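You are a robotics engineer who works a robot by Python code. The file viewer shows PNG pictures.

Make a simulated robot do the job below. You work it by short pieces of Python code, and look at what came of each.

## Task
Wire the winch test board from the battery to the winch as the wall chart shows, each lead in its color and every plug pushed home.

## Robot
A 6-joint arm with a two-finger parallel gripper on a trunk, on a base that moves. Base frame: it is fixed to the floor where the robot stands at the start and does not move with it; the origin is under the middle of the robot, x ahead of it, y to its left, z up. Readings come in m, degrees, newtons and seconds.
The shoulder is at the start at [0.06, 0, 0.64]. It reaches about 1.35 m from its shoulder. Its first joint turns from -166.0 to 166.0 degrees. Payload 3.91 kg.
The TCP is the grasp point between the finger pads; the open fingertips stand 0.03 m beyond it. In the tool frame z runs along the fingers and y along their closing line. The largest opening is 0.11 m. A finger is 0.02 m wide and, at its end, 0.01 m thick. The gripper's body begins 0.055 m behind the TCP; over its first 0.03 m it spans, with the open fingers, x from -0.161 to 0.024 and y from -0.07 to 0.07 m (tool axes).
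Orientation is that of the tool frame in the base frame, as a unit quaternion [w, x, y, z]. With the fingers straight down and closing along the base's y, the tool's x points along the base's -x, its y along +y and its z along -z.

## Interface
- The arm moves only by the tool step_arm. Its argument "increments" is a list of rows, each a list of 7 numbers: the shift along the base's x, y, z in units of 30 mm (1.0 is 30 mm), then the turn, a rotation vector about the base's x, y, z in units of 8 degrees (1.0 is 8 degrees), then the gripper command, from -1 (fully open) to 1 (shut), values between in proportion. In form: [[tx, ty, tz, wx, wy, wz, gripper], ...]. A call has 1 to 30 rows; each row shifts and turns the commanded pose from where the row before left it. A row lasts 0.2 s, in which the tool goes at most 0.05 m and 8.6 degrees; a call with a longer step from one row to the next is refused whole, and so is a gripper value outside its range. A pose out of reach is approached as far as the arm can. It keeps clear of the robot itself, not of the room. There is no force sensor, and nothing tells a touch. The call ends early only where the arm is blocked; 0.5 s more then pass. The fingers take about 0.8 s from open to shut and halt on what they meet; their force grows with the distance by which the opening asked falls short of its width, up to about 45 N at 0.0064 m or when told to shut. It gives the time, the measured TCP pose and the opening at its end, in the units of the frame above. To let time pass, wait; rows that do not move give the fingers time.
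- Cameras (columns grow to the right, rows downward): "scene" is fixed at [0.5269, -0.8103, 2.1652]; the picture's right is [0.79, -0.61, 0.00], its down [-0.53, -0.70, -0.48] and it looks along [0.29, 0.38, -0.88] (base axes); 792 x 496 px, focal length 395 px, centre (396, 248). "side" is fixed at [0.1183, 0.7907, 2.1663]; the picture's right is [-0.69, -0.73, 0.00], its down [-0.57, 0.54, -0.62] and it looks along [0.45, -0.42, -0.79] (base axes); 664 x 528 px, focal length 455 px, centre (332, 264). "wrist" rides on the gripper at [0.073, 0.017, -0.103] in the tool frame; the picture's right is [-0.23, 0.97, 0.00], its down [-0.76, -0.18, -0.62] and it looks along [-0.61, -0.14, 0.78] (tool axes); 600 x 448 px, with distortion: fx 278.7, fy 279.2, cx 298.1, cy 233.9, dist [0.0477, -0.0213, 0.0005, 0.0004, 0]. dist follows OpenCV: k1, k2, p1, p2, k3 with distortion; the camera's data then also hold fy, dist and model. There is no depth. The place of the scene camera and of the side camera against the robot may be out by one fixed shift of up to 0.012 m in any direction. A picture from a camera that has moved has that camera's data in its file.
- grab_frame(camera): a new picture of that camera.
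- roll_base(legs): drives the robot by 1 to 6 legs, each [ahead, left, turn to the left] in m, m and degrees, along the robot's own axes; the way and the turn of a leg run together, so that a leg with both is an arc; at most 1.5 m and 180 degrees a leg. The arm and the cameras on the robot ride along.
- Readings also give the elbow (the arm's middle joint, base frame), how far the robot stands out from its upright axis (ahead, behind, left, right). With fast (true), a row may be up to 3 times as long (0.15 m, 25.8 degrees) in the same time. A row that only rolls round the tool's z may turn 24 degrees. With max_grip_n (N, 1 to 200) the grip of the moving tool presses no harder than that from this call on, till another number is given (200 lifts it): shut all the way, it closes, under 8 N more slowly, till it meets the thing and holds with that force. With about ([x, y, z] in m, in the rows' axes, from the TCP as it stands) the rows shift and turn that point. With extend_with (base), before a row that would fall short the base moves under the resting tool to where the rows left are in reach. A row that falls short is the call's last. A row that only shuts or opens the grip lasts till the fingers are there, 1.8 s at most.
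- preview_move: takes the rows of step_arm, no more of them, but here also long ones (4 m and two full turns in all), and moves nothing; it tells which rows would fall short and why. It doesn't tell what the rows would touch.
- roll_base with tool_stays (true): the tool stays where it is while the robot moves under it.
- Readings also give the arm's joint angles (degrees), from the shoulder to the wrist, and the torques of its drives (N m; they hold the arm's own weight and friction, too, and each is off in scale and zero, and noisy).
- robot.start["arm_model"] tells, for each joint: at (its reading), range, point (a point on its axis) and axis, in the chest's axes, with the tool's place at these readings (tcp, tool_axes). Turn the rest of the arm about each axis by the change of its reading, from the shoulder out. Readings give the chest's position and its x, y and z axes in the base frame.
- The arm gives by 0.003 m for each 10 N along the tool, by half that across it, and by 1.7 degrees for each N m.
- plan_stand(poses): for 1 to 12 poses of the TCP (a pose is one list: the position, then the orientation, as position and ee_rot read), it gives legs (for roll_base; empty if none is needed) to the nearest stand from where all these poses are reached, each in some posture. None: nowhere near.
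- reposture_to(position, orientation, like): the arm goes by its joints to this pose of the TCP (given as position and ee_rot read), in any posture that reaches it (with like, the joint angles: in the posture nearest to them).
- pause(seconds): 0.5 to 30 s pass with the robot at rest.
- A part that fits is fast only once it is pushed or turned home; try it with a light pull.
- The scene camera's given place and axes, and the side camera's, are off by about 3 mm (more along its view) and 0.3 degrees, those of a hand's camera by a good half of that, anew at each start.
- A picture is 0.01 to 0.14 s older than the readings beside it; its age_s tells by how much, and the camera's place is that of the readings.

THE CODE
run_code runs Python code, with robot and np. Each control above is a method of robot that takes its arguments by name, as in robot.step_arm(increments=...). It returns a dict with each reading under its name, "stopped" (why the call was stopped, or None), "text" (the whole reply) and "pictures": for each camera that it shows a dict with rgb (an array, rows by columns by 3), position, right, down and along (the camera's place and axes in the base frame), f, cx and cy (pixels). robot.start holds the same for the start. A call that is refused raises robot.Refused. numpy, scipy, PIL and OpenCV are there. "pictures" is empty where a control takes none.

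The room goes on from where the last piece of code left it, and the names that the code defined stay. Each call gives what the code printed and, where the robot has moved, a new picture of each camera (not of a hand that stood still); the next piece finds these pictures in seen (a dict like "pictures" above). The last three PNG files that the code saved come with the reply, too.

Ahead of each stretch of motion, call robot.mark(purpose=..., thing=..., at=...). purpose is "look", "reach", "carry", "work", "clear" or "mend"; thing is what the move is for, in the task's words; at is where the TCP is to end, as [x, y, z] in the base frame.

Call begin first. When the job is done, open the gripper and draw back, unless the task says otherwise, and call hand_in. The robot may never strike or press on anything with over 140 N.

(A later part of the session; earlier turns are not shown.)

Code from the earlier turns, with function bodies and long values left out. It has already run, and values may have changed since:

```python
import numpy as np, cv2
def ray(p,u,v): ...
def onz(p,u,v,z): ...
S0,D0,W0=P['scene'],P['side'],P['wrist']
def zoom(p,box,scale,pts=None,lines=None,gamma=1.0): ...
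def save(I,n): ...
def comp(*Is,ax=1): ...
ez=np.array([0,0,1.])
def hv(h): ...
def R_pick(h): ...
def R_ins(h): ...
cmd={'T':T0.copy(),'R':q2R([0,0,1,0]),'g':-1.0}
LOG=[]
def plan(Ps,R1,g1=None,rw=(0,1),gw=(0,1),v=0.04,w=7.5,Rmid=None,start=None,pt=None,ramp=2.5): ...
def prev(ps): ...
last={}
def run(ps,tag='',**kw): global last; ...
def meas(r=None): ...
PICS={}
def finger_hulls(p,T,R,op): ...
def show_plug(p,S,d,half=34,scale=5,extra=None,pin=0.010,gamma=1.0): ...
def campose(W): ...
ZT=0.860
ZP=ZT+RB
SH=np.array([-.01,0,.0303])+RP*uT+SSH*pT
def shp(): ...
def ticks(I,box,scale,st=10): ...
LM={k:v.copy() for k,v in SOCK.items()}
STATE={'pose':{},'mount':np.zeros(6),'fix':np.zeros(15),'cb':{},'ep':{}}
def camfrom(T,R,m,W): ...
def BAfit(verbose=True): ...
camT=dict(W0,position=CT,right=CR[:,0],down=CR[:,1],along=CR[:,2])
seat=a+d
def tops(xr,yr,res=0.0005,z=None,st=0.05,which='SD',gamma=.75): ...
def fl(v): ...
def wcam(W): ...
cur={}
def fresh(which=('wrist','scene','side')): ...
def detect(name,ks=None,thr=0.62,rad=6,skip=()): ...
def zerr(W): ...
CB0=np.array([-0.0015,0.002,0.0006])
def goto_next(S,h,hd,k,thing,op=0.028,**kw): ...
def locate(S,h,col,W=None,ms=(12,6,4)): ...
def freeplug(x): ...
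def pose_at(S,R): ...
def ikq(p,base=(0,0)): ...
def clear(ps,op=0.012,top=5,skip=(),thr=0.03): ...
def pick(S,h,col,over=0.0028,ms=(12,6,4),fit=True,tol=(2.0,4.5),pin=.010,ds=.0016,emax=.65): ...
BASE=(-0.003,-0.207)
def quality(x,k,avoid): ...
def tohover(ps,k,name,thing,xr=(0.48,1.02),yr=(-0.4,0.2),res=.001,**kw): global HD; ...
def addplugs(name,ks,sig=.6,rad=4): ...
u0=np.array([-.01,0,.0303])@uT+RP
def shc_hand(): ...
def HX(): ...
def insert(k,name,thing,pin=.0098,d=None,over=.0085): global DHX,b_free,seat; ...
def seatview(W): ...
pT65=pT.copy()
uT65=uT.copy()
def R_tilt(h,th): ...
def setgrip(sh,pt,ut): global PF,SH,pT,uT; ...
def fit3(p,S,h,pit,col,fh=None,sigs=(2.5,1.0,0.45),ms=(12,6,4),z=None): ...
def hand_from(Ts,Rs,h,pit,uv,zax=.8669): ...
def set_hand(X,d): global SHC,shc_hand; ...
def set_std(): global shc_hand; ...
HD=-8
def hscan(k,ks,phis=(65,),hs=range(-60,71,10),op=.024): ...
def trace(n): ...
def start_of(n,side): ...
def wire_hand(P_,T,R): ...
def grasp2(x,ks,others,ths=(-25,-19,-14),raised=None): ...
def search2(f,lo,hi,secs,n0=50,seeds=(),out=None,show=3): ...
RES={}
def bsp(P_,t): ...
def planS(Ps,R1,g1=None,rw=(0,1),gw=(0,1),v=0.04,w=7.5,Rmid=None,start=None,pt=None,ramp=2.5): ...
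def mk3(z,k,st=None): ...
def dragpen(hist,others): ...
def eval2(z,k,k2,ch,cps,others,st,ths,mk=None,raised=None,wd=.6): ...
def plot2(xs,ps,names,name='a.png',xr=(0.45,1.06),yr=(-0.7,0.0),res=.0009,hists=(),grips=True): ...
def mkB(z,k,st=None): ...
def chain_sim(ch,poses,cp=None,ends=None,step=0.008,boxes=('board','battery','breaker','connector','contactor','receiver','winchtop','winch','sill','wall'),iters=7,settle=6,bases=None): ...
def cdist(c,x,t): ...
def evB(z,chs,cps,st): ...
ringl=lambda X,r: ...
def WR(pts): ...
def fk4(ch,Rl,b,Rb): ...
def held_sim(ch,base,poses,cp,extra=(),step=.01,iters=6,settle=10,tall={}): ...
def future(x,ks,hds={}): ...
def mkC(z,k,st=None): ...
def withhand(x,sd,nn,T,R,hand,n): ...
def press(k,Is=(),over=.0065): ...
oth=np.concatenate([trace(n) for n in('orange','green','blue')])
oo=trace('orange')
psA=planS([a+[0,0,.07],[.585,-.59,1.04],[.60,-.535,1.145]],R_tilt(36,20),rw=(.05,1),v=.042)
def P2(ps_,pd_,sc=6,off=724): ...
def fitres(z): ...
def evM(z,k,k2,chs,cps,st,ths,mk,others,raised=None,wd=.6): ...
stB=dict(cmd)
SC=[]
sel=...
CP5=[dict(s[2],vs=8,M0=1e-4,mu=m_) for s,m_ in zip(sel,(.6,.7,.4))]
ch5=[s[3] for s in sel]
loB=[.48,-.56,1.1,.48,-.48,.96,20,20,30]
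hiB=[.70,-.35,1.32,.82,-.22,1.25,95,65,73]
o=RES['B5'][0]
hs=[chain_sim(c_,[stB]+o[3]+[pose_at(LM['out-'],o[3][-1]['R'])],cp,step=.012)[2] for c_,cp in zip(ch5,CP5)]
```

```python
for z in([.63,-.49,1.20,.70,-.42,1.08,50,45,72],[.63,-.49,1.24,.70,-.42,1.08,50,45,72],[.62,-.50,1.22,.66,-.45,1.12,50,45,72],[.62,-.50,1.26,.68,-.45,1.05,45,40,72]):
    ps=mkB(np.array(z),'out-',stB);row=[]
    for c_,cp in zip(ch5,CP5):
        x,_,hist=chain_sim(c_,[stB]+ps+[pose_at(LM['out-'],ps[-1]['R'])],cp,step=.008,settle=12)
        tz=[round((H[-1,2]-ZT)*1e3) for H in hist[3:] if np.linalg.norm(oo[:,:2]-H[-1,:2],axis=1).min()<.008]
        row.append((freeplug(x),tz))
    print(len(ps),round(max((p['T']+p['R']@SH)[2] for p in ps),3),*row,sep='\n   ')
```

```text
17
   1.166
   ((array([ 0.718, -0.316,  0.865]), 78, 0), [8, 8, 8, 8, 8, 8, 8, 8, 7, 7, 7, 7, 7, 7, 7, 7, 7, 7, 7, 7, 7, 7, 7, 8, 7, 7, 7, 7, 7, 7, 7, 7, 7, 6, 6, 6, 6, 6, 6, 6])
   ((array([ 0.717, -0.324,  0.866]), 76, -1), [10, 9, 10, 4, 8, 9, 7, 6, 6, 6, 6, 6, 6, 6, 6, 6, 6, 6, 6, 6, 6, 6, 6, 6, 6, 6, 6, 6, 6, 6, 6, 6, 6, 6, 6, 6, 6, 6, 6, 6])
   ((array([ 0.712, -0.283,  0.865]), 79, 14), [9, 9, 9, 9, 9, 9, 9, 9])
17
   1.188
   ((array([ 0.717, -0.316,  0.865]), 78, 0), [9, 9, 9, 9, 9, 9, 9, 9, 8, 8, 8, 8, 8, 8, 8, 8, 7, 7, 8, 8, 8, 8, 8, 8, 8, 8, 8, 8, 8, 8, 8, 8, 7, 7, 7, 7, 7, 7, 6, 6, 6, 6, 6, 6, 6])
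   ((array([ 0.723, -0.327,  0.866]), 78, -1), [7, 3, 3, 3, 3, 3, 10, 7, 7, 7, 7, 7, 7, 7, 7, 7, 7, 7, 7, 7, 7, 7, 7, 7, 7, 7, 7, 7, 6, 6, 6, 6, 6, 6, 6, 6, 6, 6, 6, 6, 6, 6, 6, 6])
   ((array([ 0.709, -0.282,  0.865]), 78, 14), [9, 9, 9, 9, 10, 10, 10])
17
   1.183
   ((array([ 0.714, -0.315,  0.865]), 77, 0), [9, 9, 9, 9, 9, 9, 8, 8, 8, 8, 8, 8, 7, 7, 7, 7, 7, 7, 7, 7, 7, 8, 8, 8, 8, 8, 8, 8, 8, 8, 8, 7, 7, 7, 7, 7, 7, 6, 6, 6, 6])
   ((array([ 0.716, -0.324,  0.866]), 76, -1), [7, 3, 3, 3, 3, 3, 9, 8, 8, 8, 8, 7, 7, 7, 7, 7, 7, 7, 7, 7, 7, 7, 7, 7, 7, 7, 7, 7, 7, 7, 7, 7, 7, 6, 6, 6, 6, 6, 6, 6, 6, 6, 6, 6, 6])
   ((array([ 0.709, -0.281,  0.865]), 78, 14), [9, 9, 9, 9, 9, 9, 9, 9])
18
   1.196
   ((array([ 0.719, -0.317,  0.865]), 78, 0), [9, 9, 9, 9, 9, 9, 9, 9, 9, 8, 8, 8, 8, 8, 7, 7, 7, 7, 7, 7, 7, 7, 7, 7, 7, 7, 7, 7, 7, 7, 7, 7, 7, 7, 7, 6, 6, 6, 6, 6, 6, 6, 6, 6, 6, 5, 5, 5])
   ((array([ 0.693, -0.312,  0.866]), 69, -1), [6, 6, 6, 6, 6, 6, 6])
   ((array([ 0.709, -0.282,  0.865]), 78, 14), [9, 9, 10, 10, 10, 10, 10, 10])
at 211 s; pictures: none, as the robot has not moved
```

```python
def mkB2(z,k,st=None):
    st=st or cmd;goal=LM[k]+[0,0,.024]-CB0
    return planS([z[0:3],z[3:6],z[6:9],goal+[-.03*np.cos(np.radians(z[11])),-.03*np.sin(np.radians(z[11])),.06],goal+[0,0,.025],goal],R_ins(z[11]),Rmid=R_tilt(z[9],z[10]),rw=(0,.8),v=.036,start=st)
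for z in([.61,-.52,1.24,.62,-.42,1.28,.68,-.38,1.10,55,45,72],[.60,-.52,1.22,.61,-.43,1.27,.68,-.38,1.08,60,50,72],[.61,-.52,1.22,.64,-.42,1.26,.72,-.36,1.10,60,50,72]):
    ps=mkB2(np.array(z),'out-',stB);row=[]
    for c_,cp in zip(ch5,CP5):
        x,_,hist=chain_sim(c_,[stB]+ps+[pose_at(LM['out-'],ps[-1]['R'])],cp,step=.008,settle=12)
        tz=[round((H[-1,2]-ZT)*1e3) for H in hist[3:] if np.linalg.norm(oo[:,:2]-H[-1,:2],axis=1).min()<.008]
        row.append((freeplug(x),tz))
    print(len(ps),round(max((p['T']+p['R']@SH)[2] for p in ps),3),*row,sep='\n   ')
```

```text
20
   1.247
   ((array([ 0.693, -0.304,  0.865]), 70, 0), [11, 13, 17])
   ((array([ 0.681, -0.303,  0.866]), 65, -1), [8, 4, 11, 14, 17])
   ((array([ 0.681, -0.266,  0.865]), 67, 14), [9, 10, 10, 10, 11, 11])
20
   1.23
   ((array([ 0.703, -0.309,  0.865]), 73, 0), [10, 10, 10, 11, 11, 10])
   ((array([ 0.683, -0.305,  0.866]), 65, -1), [8, 4, 10, 11])
   ((array([ 0.687, -0.27 ,  0.865]), 70, 14), [9, 10, 10, 10, 11, 11])
19
   1.227
   ((array([ 0.7  , -0.308,  0.865]), 72, 0), [10, 10, 10, 11])
   ((array([ 0.684, -0.306,  0.866]), 66, -1), [8, 4, 10, 10, 11, 11])
   ((array([ 0.695, -0.274,  0.865]), 73, 14), [9, 10, 10, 10])
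at 211 s; pictures: none, as the robot has not moved
```

```python
psB5=mkB2(np.array([.61,-.52,1.21,.64,-.44,1.25,.72,-.39,1.08,58,50,72]),'out-')
print(tohover(psB5,'out-','hover12','second black lead to connector OUT-',xr=(0.5,1.0),yr=(-0.55,0.05),res=.0009,ks=['out-']))
I=addplugs('hover12',['in-','in+','out+']);OFFS=BAfit();d,sg=OFFS('hover12','out-',shc_hand());print((d*1e3).round(1),(sg*1e3).round(1));save(I,'c.png')
```

```text
hover12 n 19 t 214.8 err mm [-1.   2.5 -1.4] deg [-0.08  0.15 -0.25] open 0.0113 q [14.2, 16.4, 0.0, 93.4, 67.3, 78.6, -106.8] tq [-1.08, -43.7, 0.88, -19.51, 1.34, 0.19, 0.39] 
BA rms 0.77 mount [ 0.7 -0.1 -4.3 -2.1 -2.6 -2.6] cb [-1.7  1.7  0.4] ep [ 0.9 -0.1 -1.8] bad []
offset [ -0.7  -0.  -20.6] +- [0.3 0.5 0.2]
True
hover12 in- 1.81 [-1.6  0.1]
hover12 in+ 1.68 [-0.5  0.3]
hover12 out+ 1.92 [-0.3  0.6]
BA rms 0.78 mount [ 0.8 -0.  -4.2 -2.2 -2.7 -2.4] cb [-1.8  1.7  0.4] ep [ 0.8 -0.2 -1.4] bad []
[ -0.4   0.1 -20.6] [0.3 0.5 0.1]
at 215 s; pictures: scene, wrist, side, a.png, b.png, c.png
```

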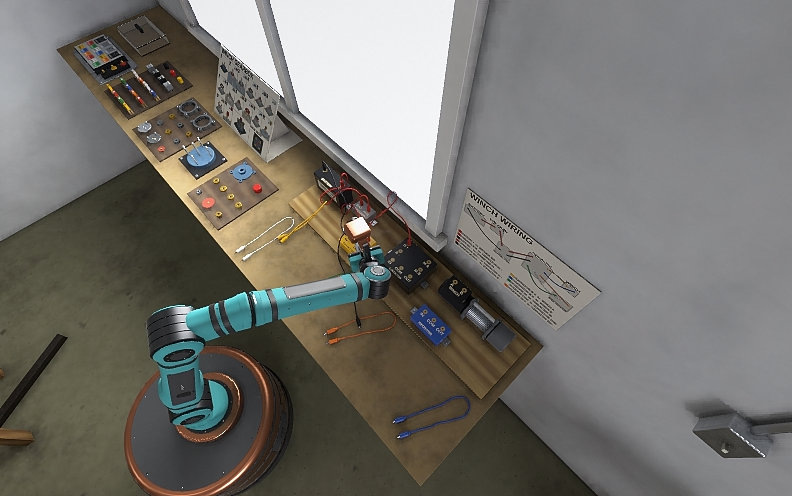

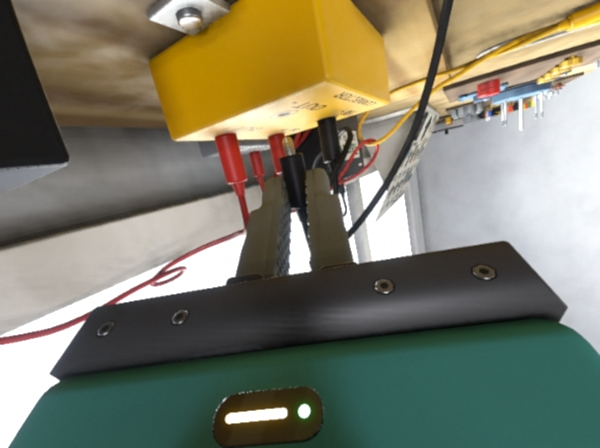

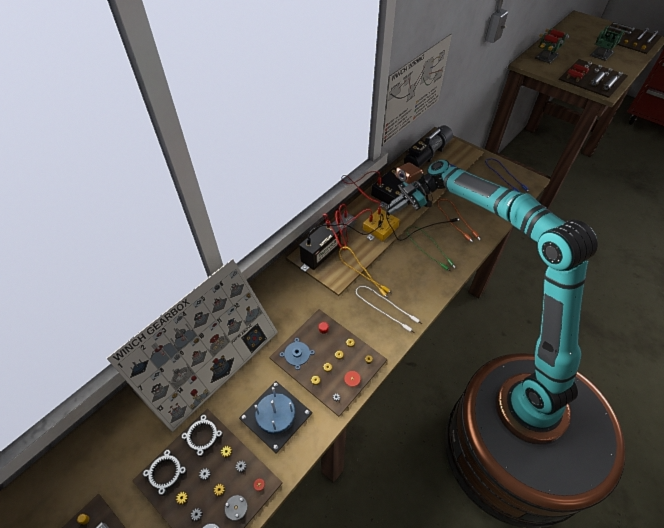

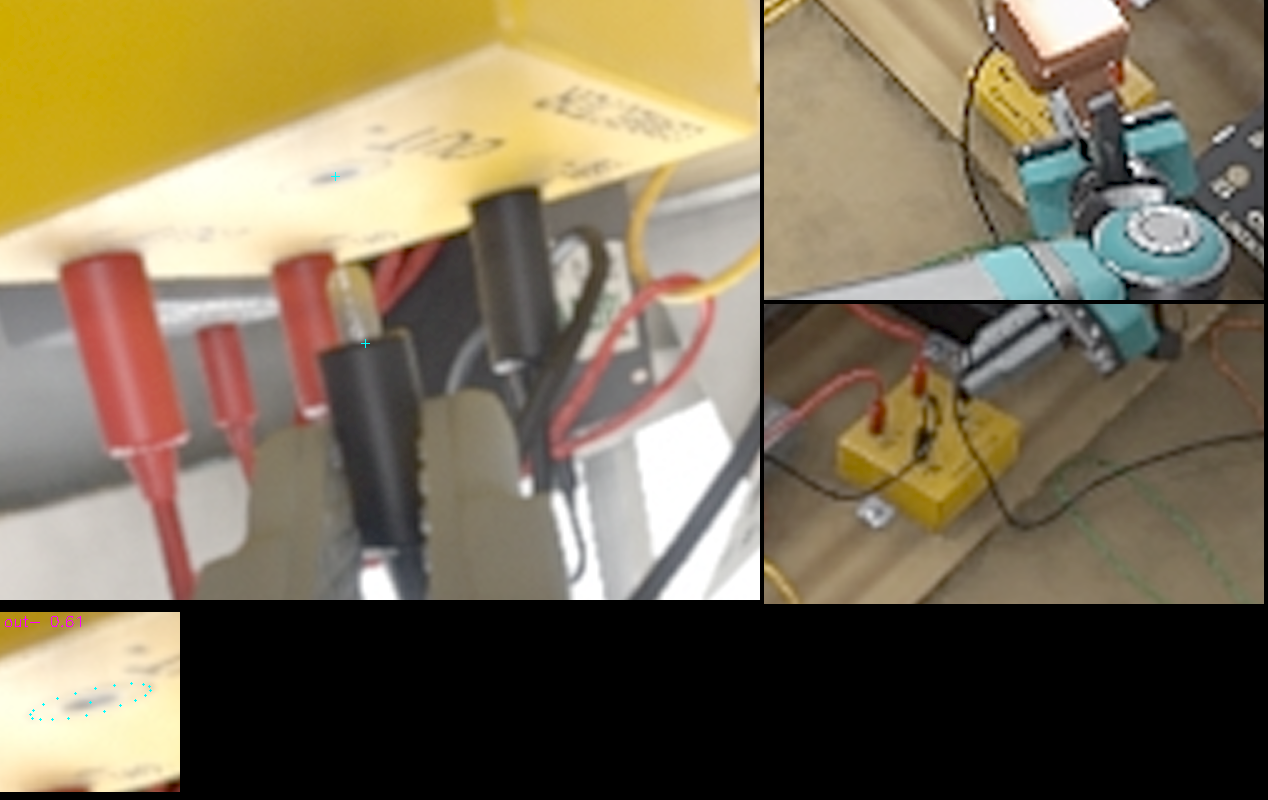

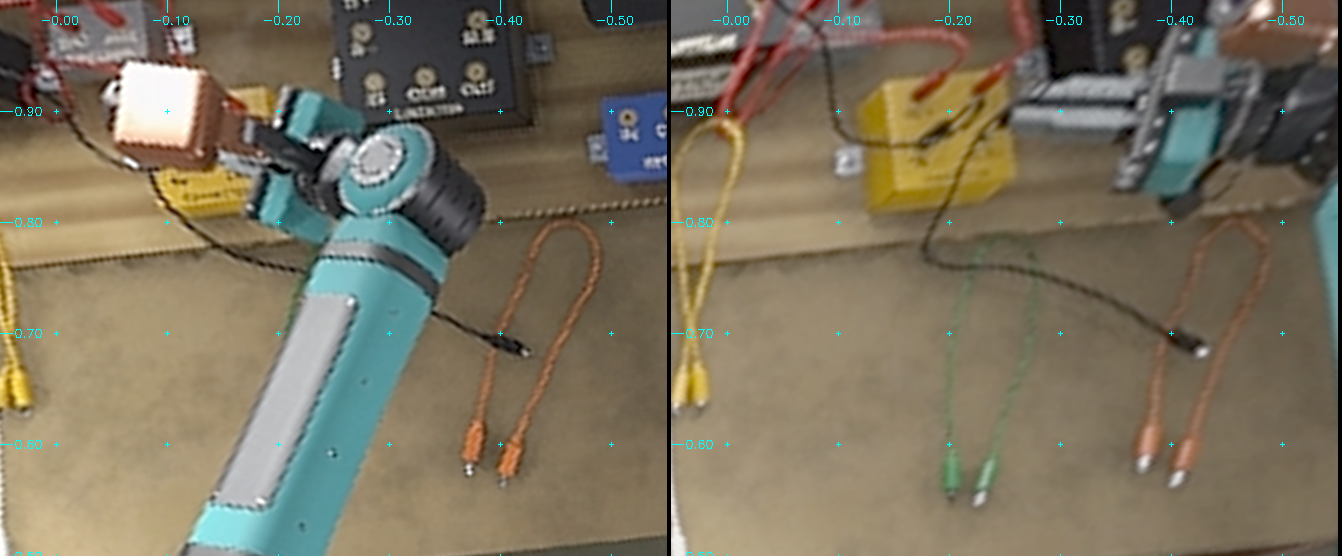

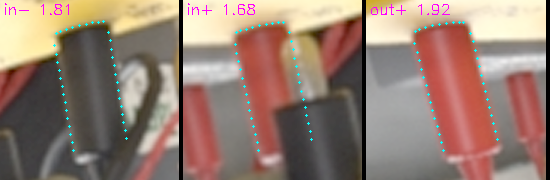

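```python
print(insert('out-','hover12','black plug in connector OUT-',over=.0075))
save(tops((0.6,0.92),(-0.52,-0.08),.0006,st=.05),'b.png')
```

```text
d [ -0.4   0.1 -20.6]
half n 5 t 216.4 err mm [-1.9  2.2  1.7] deg [ 0.41 -0.24 -0.34] open 0.0112 q [14.4, 16.8, 0.0, 94.8, 68.1, 78.1, -108.7] tq [0.15, -36.9, 0.82, -13.57, -0.5, -0.06, 0.37] 
lag 2.9
home n 4 t 217.3 err mm [-1.3  2.2  6.2] deg [ 0.78 -0.49 -0.37] open 0.0112 q [14.4, 17.0, 0.0, 95.2, 68.7, 78.1, -109.6] tq [3.35, -30.4, 0.66, -9.26, -2.66, -1.15, 0.37] 
gap 0.3
pull n 4 t 218.2 err mm [-0.8  2.5 -3.1] deg [ 0.22  0.18 -0.2 ] open 0.0112 q [14.3, 16.9, 0.0, 94.9, 67.7, 78.1, -108.7] tq [2.42, -48.01, 0.89, -21.73, 1.7, 0.15, 0.32] 
gap in pull 0.2
True
at 218 s; pictures: scene, wrist, side, a.png, b.png
```

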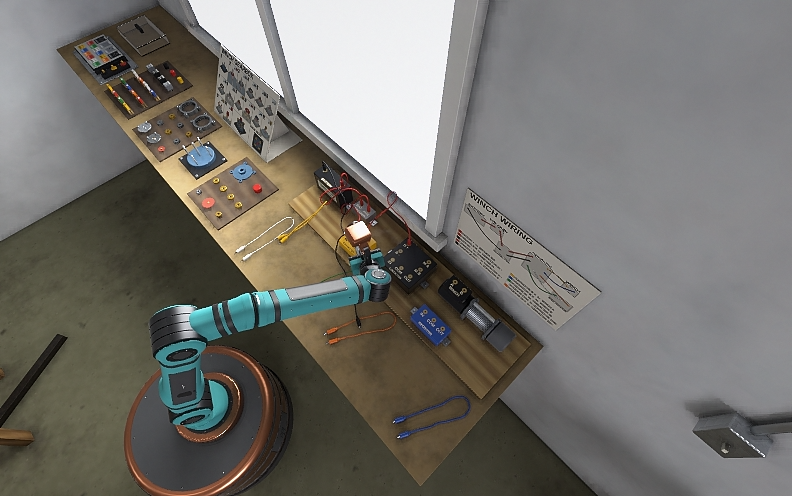

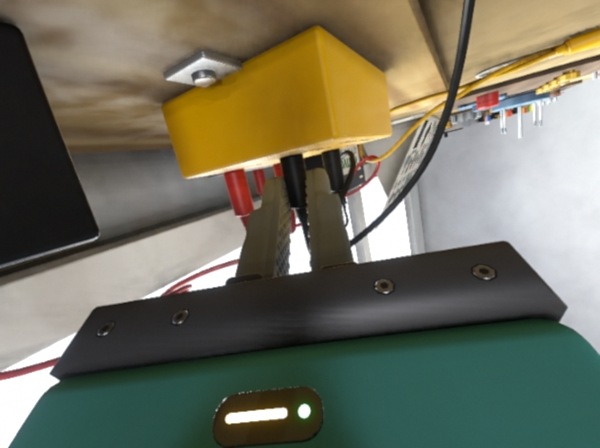

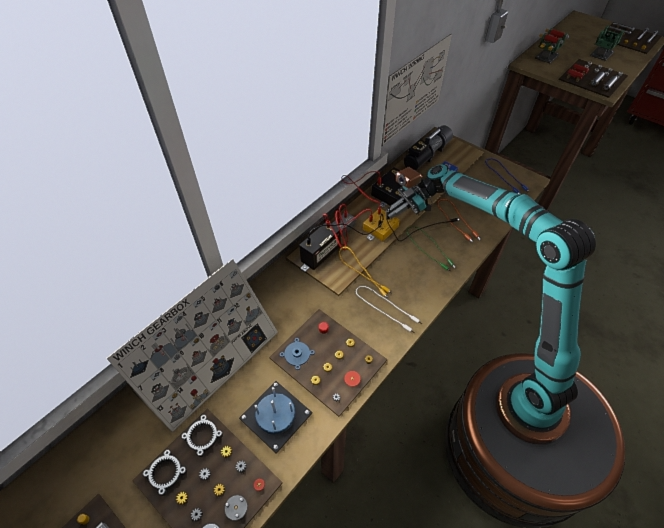

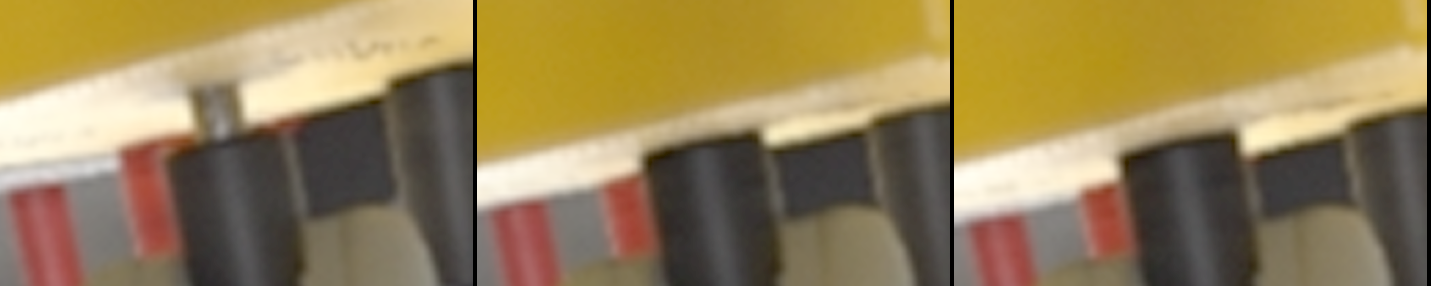

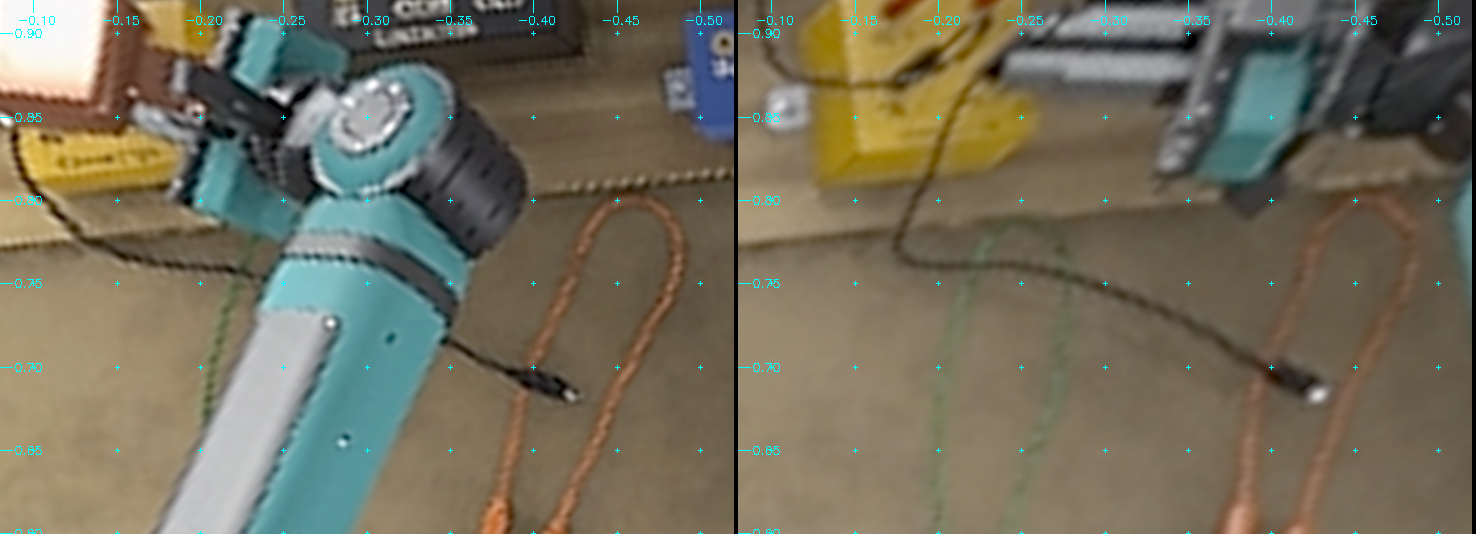

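```python
S6=np.array([.686,-.420,ZP])
print(goto_next(S6,64,HD,'connector OUT-','free plug of the second black lead',op=.024,back=.06,rw=(.25,1)))
W=cur['wrist'];cam,T,R=wcam(W);fh=finger_hulls(W,*campose(W),last['opening']);o=fit3(cam,S6,64,0,'black',fh);print(o)
save(comp(show_plug(cam,o[0],o[4],36,7,gamma=.8),W['rgb']),'a.png')
```

```text
17 [(('fingers', 'plug out-'), 5, 0), (('fingers', 'connector'), 14, 0), (('fingers', 'plug out+'), 17, 0), (('body', 'contactor'), 20, 0), (('fingers', 'contactor'), 29, 0)] at grip [(('fingers', 'table'), 0, 0), (('housing', 'board'), 12, 0), (('housing', 'table'), 19, 0), (('housing', 'connector'), 29, 0)]
open n 1 t 218.8 err mm [-1.5 -1.7 -0.9] deg [ 0.02  0.35 -0.11] open 0.0245 q [14.5, 16.9, 0.0, 94.6, 67.5, 78.3, -108.4] tq [-1.6, -43.91, 0.63, -19.3, 1.35, 0.2, 0.36] 
pre n 17 t 222.7 err mm [-1.   1.3 -1. ] deg [-0.28  0.28 -0.27] open 0.0245 q [9.1, 9.4, 0.0, 95.3, -24.5, 83.5, -68.8] tq [-1.51, -37.05, 0.97, -18.68, -0.23, -0.06, 0.29] 
True
(array([ 0.684, -0.417,  0.866]), np.float64(73.76689835631458), np.float64(37.85975705851898), 0.49144799986710436, array([0.2207, 0.758 , 0.6137]))
at 223 s; pictures: scene, wrist, side, a.png
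```

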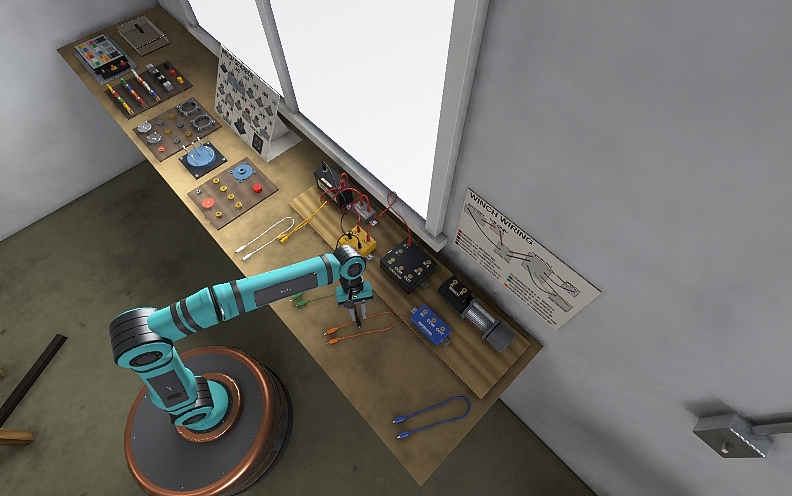

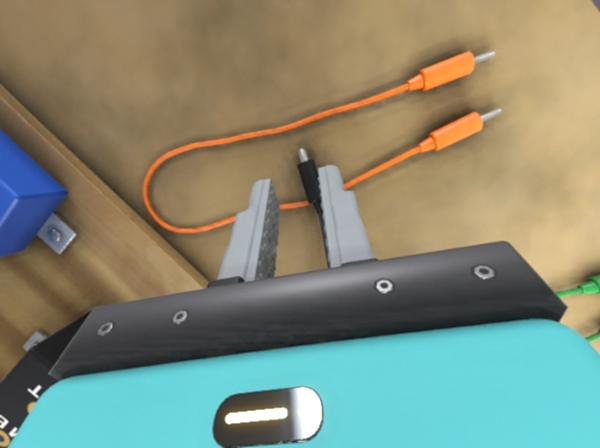

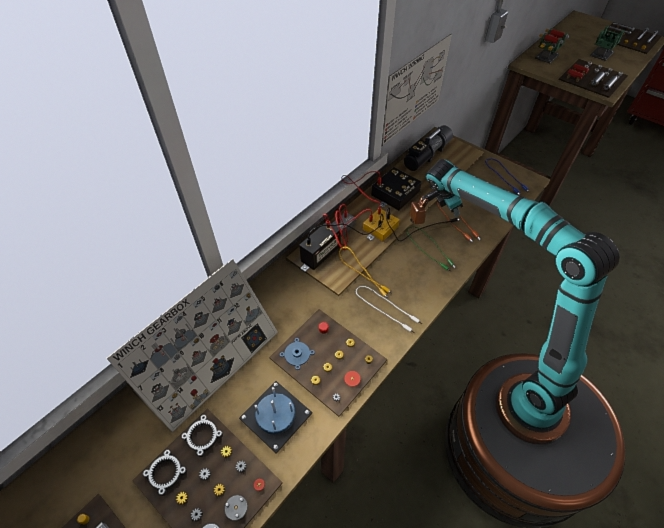

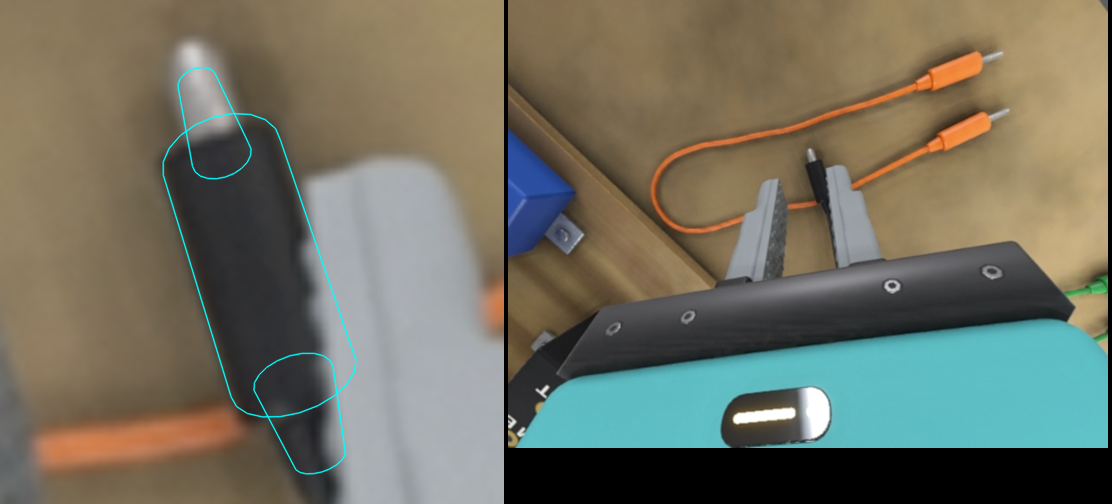

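```python
S_,h_,e,cam,T,R=locate(S6,68,'black');print(S_,h_,e)
for uv in((230,220),(282,206),(305,204),(346,186),(360,179)):
    d=onz(cam,*uv,ZT+.0015)-S_;print(uv,(d@hv(h_)*1e3).round(1),(d@np.cross(ez,hv(h_))*1e3).round(1))
save(show_plug(cam,S_,hv(h_),36,7,gamma=.8),'a.png')
R_=R_pick(h_);print(clear([{'T':S_-R_@SH,'R':R_}],.024,4))
```

```text
[ 0.683  -0.4196  0.866 ] 69.4466963907534 0.5351644806876095
(230, 220) 24.5 -67.2
(282, 206) 25.8 -25.7
(305, 204) 29.3 -8.9
(346, 186) 25.5 22.7
(360, 179) 23.7 33.2
[(('fingers', 'table'), 0, 0), (('housing', 'table'), 19, 0), (('housing', 'board'), 25, 0)]
at 223 s; pictures: a.png
```

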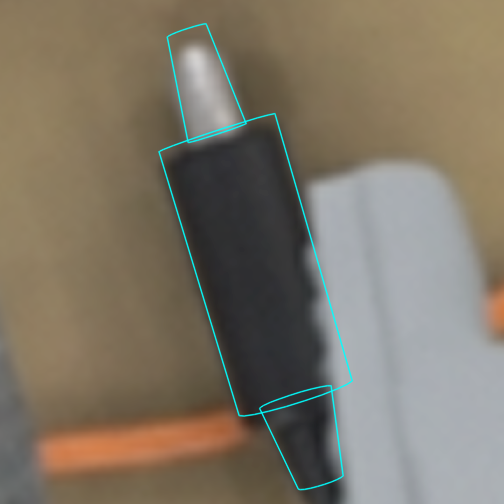

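```python
print(pick(S_+.0007*hv(h_),h_,'black',fit=False,ds=.0003,tol=(2.2,4.5)))
```

```text
plug [ 0.6832 -0.4189  0.866 ] 69.4 0
[(('fingers', 'table'), -3, 0), (('housing', 'table'), 16, 0), (('housing', 'board'), 22, 0)]
down n 5 t 224.0 err mm [-2.4  1.3  3.3] deg [-0.47 -0.3   0.02] open 0.0241 q [8.6, 8.7, 0.0, 100.6, -25.6, 76.8, -71.2] tq [-2.41, -27.12, 0.69, -12.51, 1.26, -0.32, 0.38] 
at bottom: along -0.0 side -0.0 dh -0.8 e 0.58 corner z 0.8618
close n 1 t 224.6 err mm [-2.7  3.2  4.4] deg [-0.65  0.45  0.21] open 0.0115 q [8.5, 8.9, 0.0, 100.5, -25.7, 77.4, -71.3] tq [-2.67, -25.74, 1.03, -14.91, 0.98, -1.48, 0.45] 
in hand [0.17 0.01] 160.8
True
at 225 s; pictures: scene, wrist, side, a.png
```

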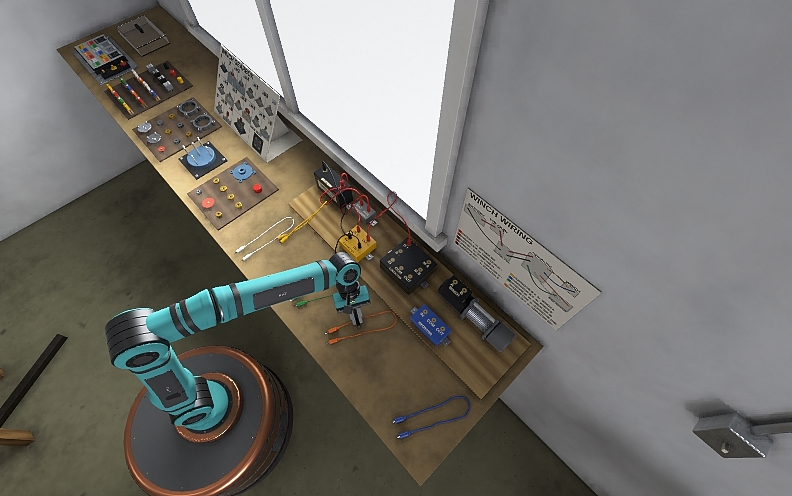

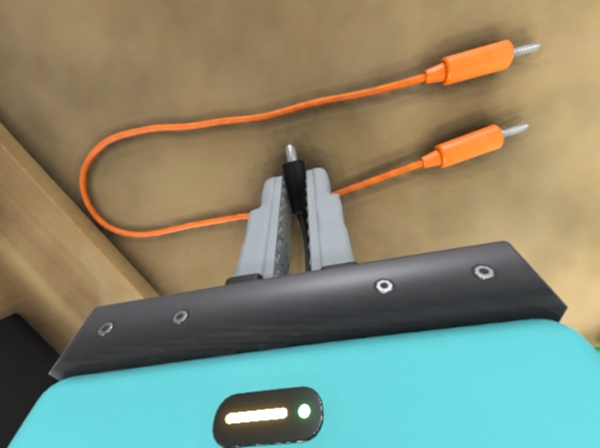

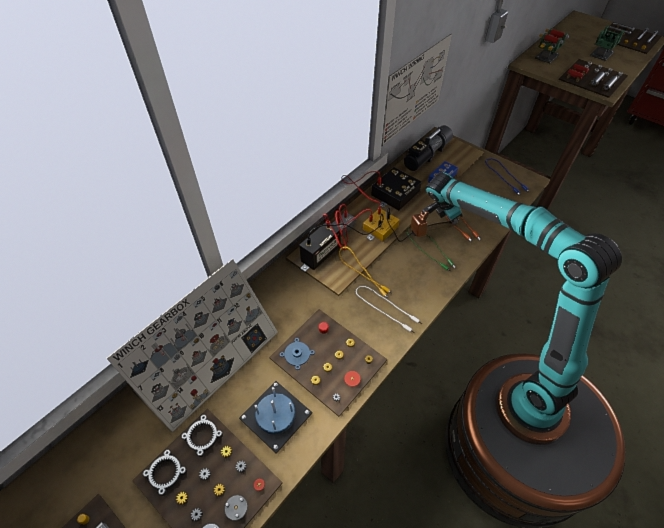

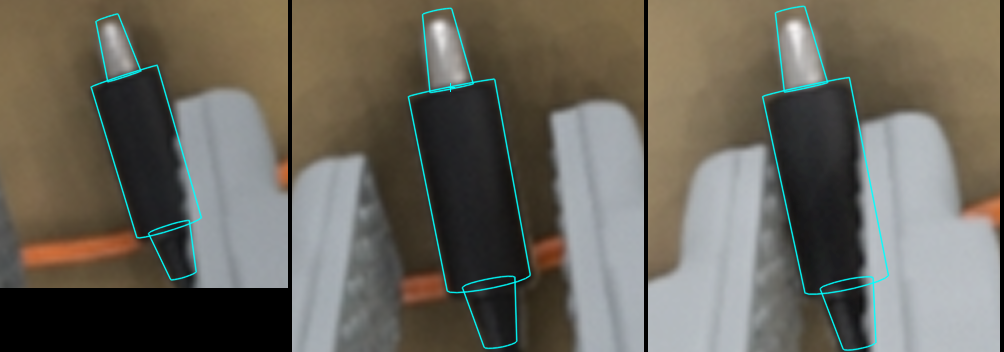

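```python
Wc=cur['wrist'];camc,Tc_,Rc_=wcam(Wc);Lb=[L for L in LOG if L['tag']=='down'][-1];Tb_,Rb_=meas(Lb['r'])
ref=PICS['view11']['wrist'];box=(270,132,320,228)
save(comp(ticks(zoom(dict(camT,rgb=ref['rgb']),box,9,gamma=.6),box,9),ticks(zoom(dict(camT,rgb=PICS['hover12']['wrist']['rgb']),box,9,gamma=.6),box,9),ticks(zoom(camc,box,9,gamma=.5),box,9)),'a.png')
print(Tc_,Tb_,min((Tc_+Rc_@[x,0,.0303])[2] for x in(-.01,.01)))
```

```text
[ 0.6913 -0.3919  0.8936] [ 0.6912 -0.3939  0.8922] 0.8619736669143127
at 225 s; pictures: a.png
```

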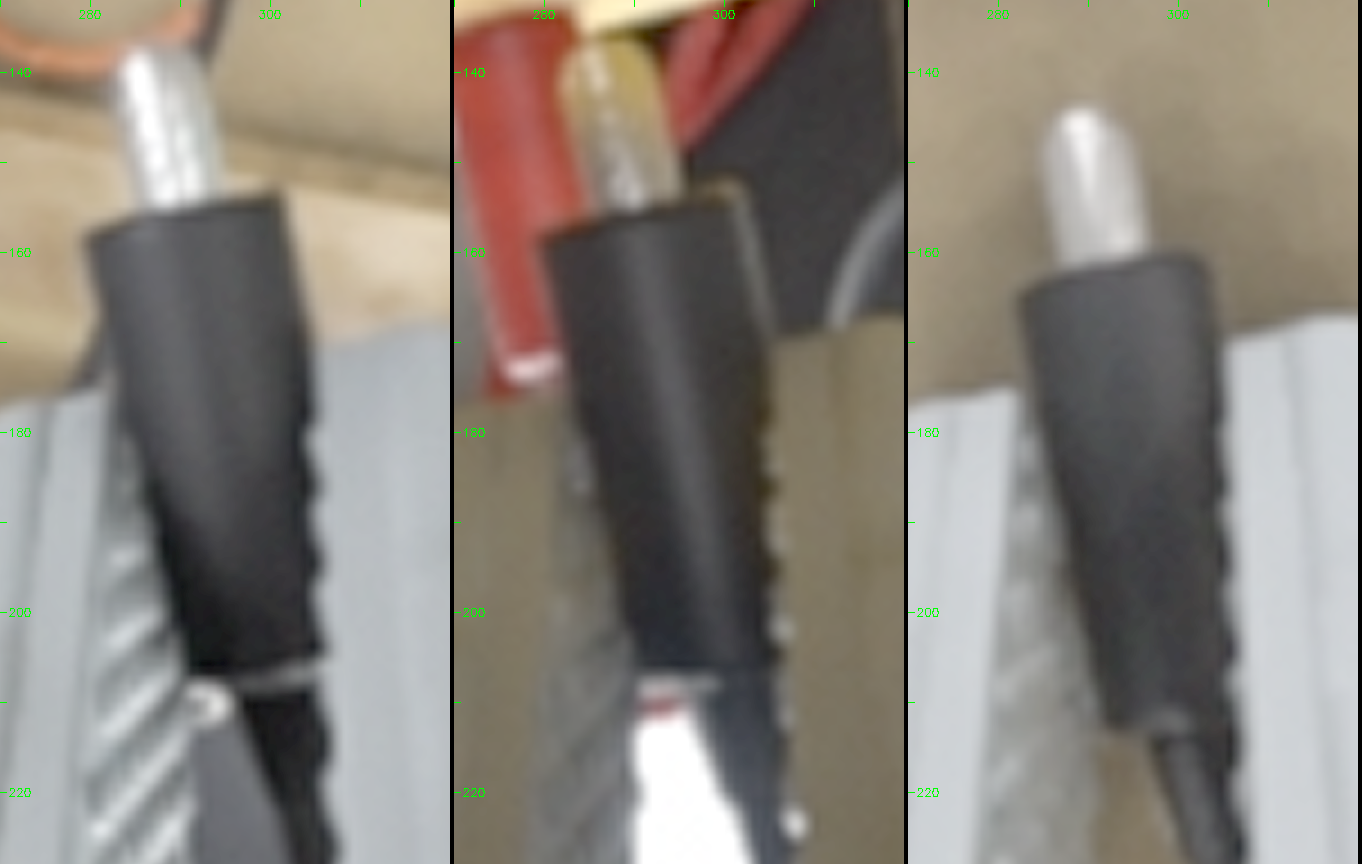

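```python
HANDV=153.8;print('ref',HX(),HX()@uT65)
Xh,dh=hand_from([Tc_,Tb_],[Rc_,Rb_],h_,0,(292.2,161.8));print(Xh,Xh@uT65,dh)
# depth: mean of the bench-height and the apparent-size estimates
c0=camfrom(np.zeros(3),np.eye(3),STATE['mount'],W0);o_,d_=ray(c0,292.2,161.8);uu=(u0+.0013)-.0028
Xh=o_+d_*(uu-o_@uT65)/(d_@uT65);print(Xh,Xh@uT65)
set_hand(Xh,pT65);HANDV=160.0
ps=mkC(np.array([.70,-.42,1.06,.84,-.36,1.12,48,25,20]),'B-');print(len(ps),clear(ps[1:]),prev(ps),min(ikq(p,BASE)[1] for p in ps))
print(np.array([p['T']+p['R']@SH for p in ps])[::2].round(3))
```

```text
ref [0.016  0.0003 0.0343] -0.024329730017233174
[ 0.0124 -0.0001  0.0347] -0.026239602664582435 [0.9025 0.     0.4307]
[ 0.012  -0.0002  0.0356] -0.02718730856461749
21 [(('fingers', 'contactor'), 26, 19), (('fingers', 'table'), 28, 0), (('fingers', 'plug B+'), 30, 19)] every row is in reach 33
[[ 0.685 -0.419  0.869]
 [ 0.688 -0.419  0.93 ]
 [ 0.699 -0.417  0.992]
 [ 0.716 -0.411  1.033]
 [ 0.74  -0.402  1.063]
 [ 0.771 -0.389  1.084]
 [ 0.809 -0.372  1.094]
 [ 0.853 -0.349  1.086]
 [ 0.904 -0.321  1.044]
 [ 0.945 -0.304  0.982]
 [ 0.951 -0.303  0.952]]
at 225 s; pictures: scene, wrist, side
```

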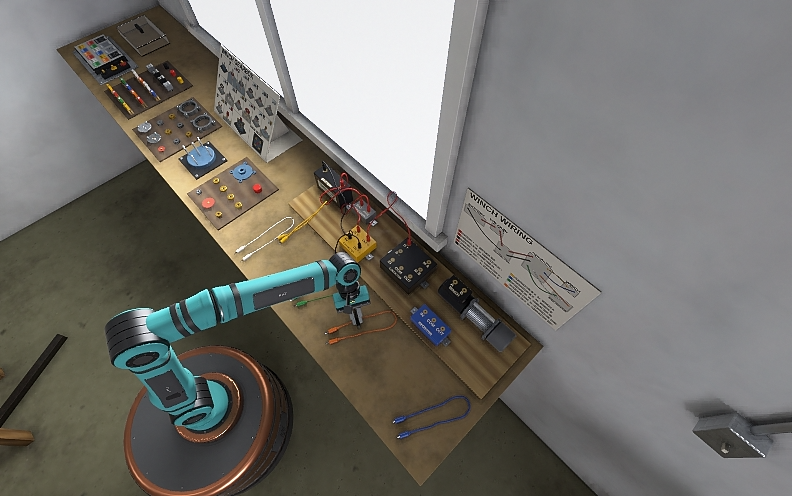

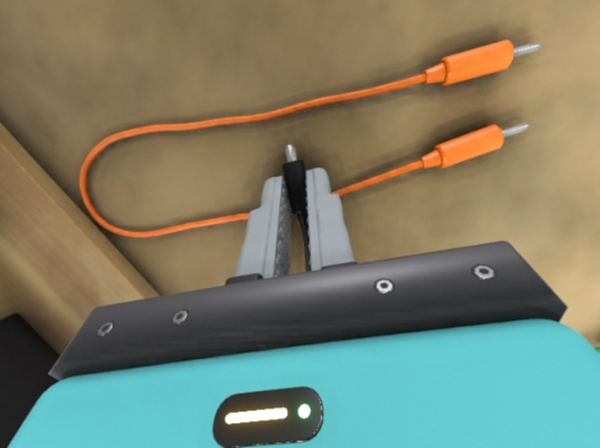

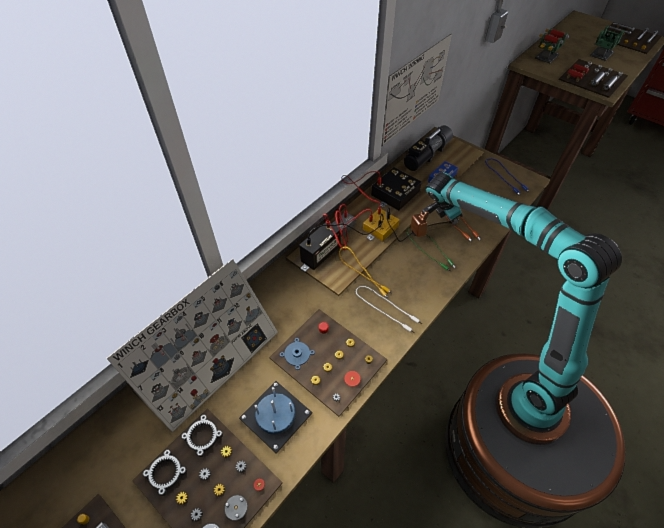

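```python
print(tohover(ps,'B-','hover13','second black lead to contactor B-',xr=(0.55,1.08),yr=(-0.55,0.05),res=.0009))
I=addplugs('hover13',['B+']);OFFS=BAfit();d,sg=OFFS('hover13','B-',shc_hand());print((d*1e3).round(1),(sg*1e3).round(1))
box=(270,132,320,228);save(comp(I,ticks(zoom(dict(camT,rgb=PICS['hover13']['wrist']['rgb']),box,9,gamma=.6),box,9)),'c.png')
```

```text
hover13 n 21 t 229.4 err mm [-0.7  2.3  0.1] deg [-0.05  0.45 -0.32] open 0.0114 q [13.3, 12.8, 0.0, 96.7, 73.3, 31.4, -86.4] tq [-0.6, -41.02, 1.07, -20.54, 0.76, -0.21, 0.4] 
BA rms 0.79 mount [ 1.   0.  -4.1 -1.8 -3.1 -2.2] cb [-1.6  1.7  0.4] ep [ 0.8 -0.  -1.3] bad []
offset [ -1.4  -0.4 -22.8] +- [0.5 0.2 0.1]
True
hover13 B+ 1.39 [-0.9 -0.3]
BA rms 0.79 mount [ 1.   0.  -4.1 -1.8 -3.3 -2.1] cb [-1.6  1.7  0.4] ep [ 0.8 -0.  -1.4] bad []
[ -1.3  -0.5 -22.9] [0.5 0.2 0.1]
at 230 s; pictures: scene, wrist, side, a.png, b.png, c.png
```

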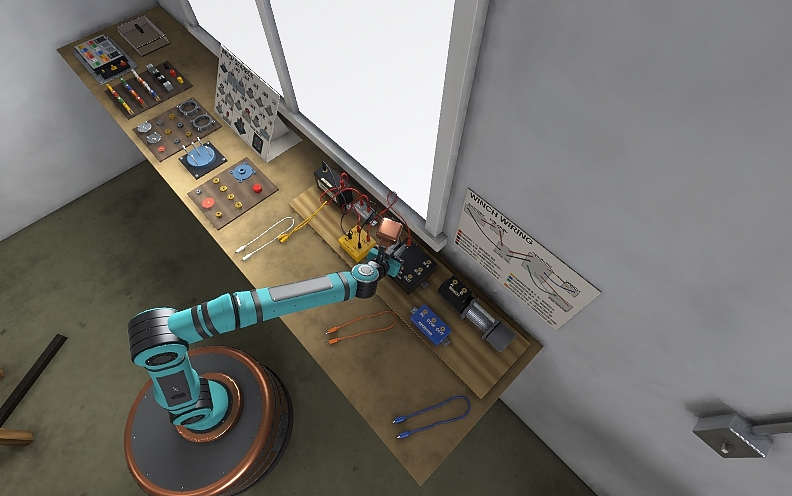

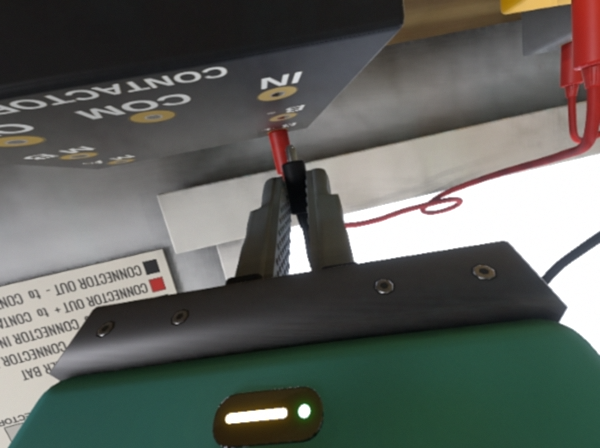

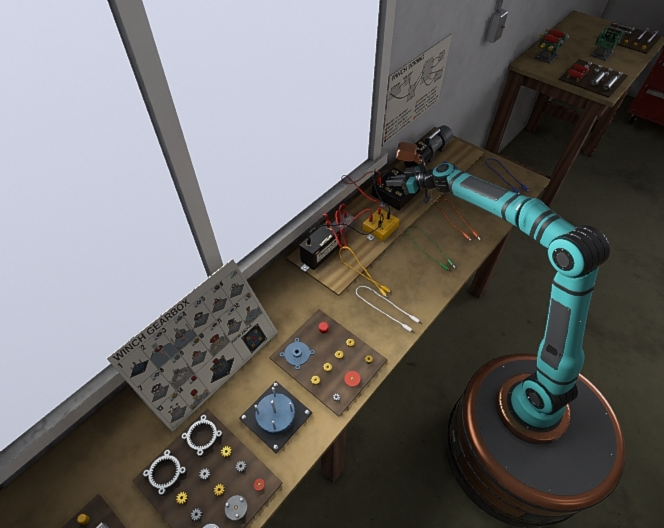

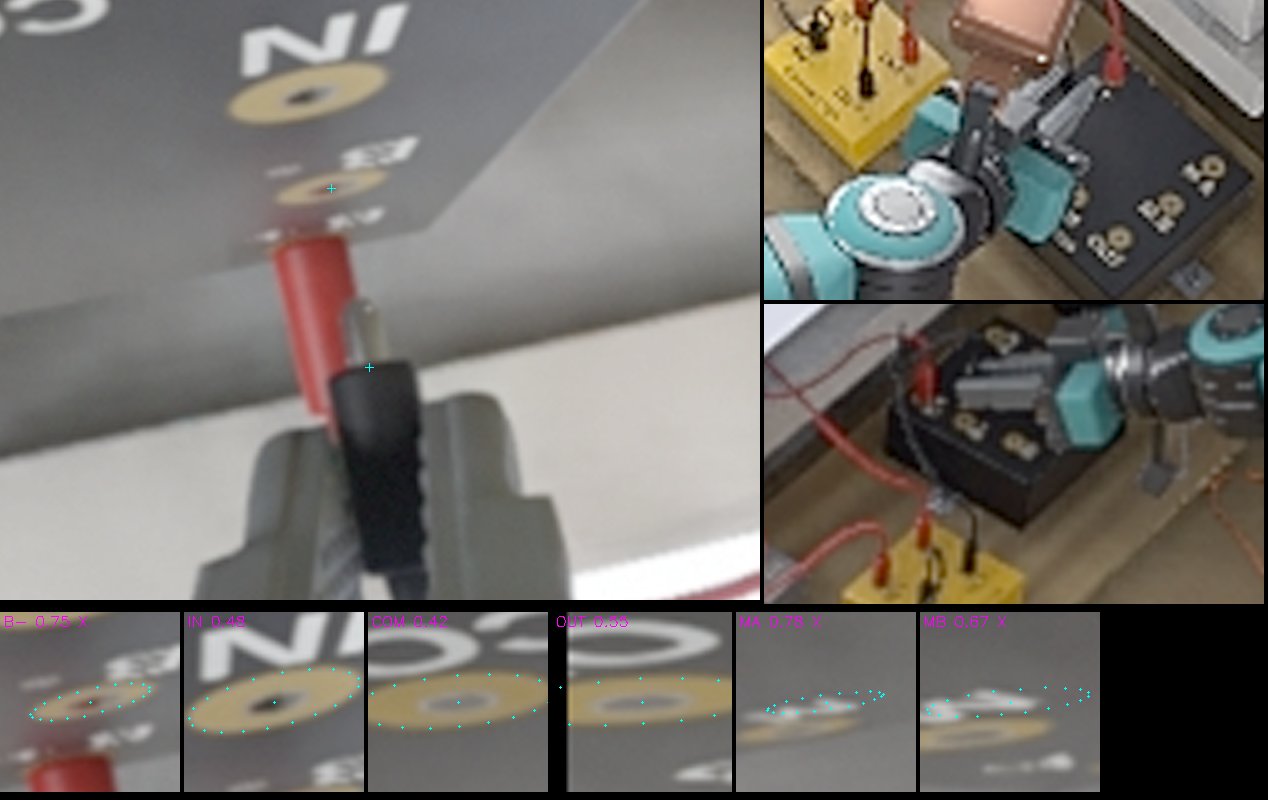

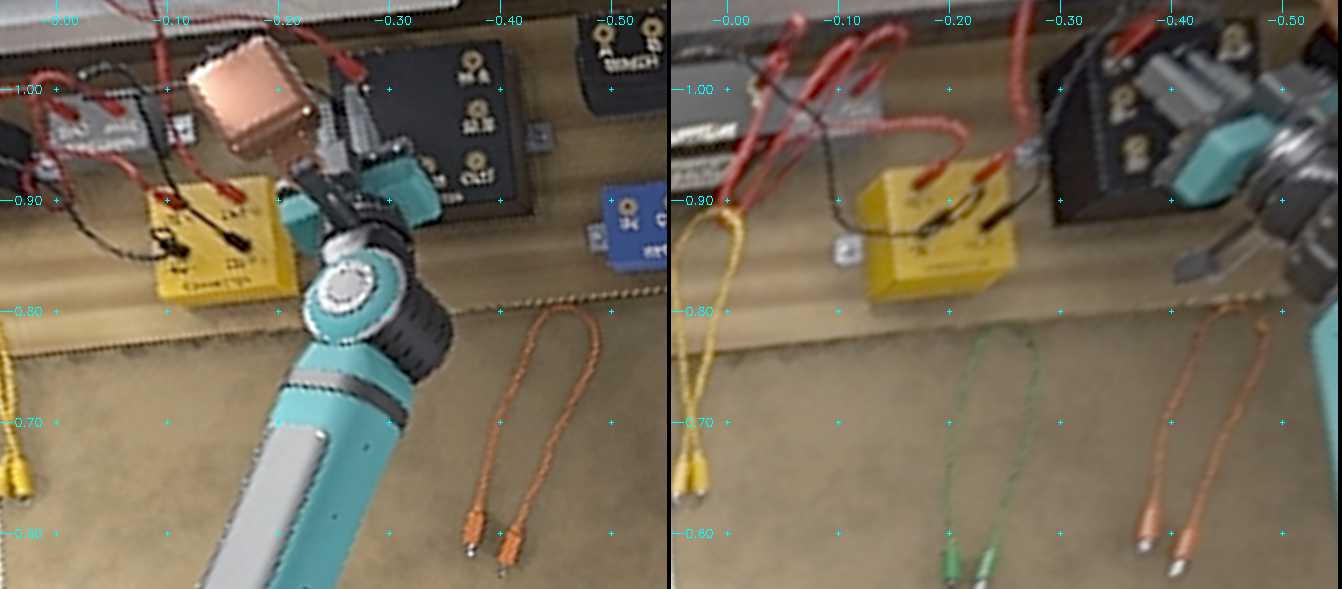

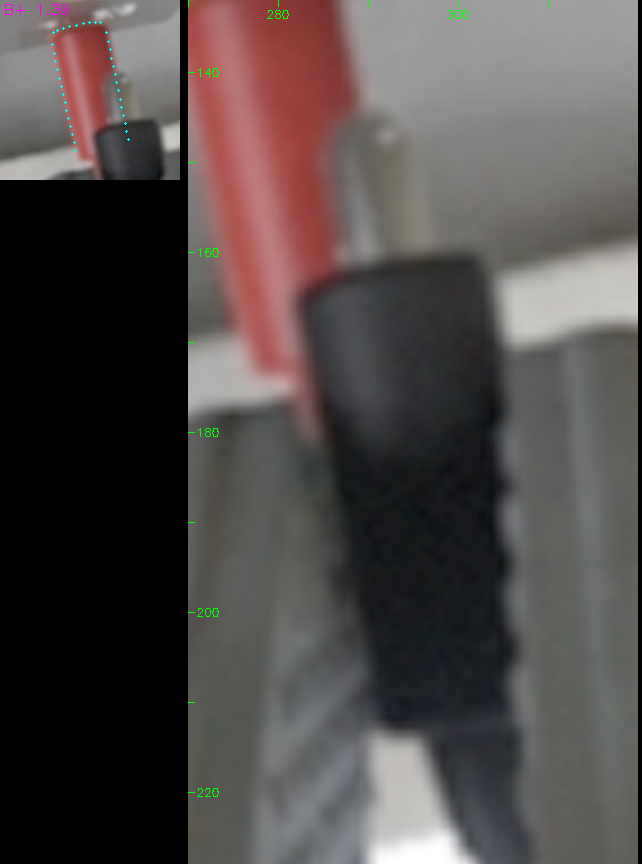

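```python
def insert(k,name,thing,pin=.0098,d=None,over=.0075,R1=None,depth=.0085):
    global seat,b_free
    if d is None: d,sg=OFFS(name,k,shc_hand())
    print('d',(d*1e3).round(1))
    T,R=PICS[name]['tool'];b_free=(T+R@SH-shp())[2];seat=shp()+d
    robot.mark(purpose='work',thing='push home '+thing,at=fl(cmd['T']+d))
    ps=plan([seat+[0,0,pin+.006],seat+[0,0,pin+.003],seat+[0,0,pin-depth]],cmd['R'] if R1 is None else R1,rw=(0,.35),v=.006,ramp=1.5)
    r=run(ps,'half');fresh(['wrist']);Wa=cur['wrist'];lag=(zerr(Wa)[2]-b_free)*1e3;print('lag',lag.round(1))
    if r['stopped'] or lag>6.0: save(seatview(Wa),'a.png');print('NOT ENTERED?');return False
    return press(k,[seatview(Wa)],over)
o_,d_=ray(c0,292.9,162.4);uu=(u0+.0013)-.0027;Xh=o_+d_*(uu-o_@uT65)/(d_@uT65)
set_hand(Xh,np.array([np.sin(np.radians(62)),0,np.cos(np.radians(62))]))
detect('hover13',['B-'],thr=.8);OFFS=BAfit()
print(insert('B-','hover13','black plug in contactor B-',R1=R_ins(HD)))
```

```text
BA rms 0.79 mount [ 1.   0.  -4.1 -1.8 -3.3 -2.1] cb [-1.6  1.7  0.4] ep [ 0.8 -0.  -1.4] bad []
d [ -1.   -0.9 -23.4]
half n 5 t 230.8 err mm [-2.4  2.9  3.2] deg [ 0.2  -0.21 -0.14] open 0.0114 q [13.2, 13.2, 0.0, 97.1, 70.0, 31.3, -84.0] tq [0.75, -35.02, 1.08, -14.96, -0.23, -0.32, 0.38] 
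lag 4.0
home n 4 t 231.7 err mm [-2.3  2.4  6. ] deg [ 0.31 -0.81 -0.16] open 0.0114 q [13.3, 13.4, 0.0, 97.7, 72.4, 31.1, -86.4] tq [3.05, -28.48, 0.41, -8.21, -1.94, -0.31, 0.72] 
gap 0.2
pull n 4 t 232.6 err mm [-0.7  2.1 -2.8] deg [ 0.18  0.46 -0.09] open 0.0114 q [13.2, 13.4, 0.0, 97.1, 69.0, 31.5, -83.1] tq [1.55, -44.78, 1.17, -22.27, 1.04, -0.86, 0.23] 
gap in pull 0.0
True
at 233 s; pictures: scene, wrist, side, a.png
```

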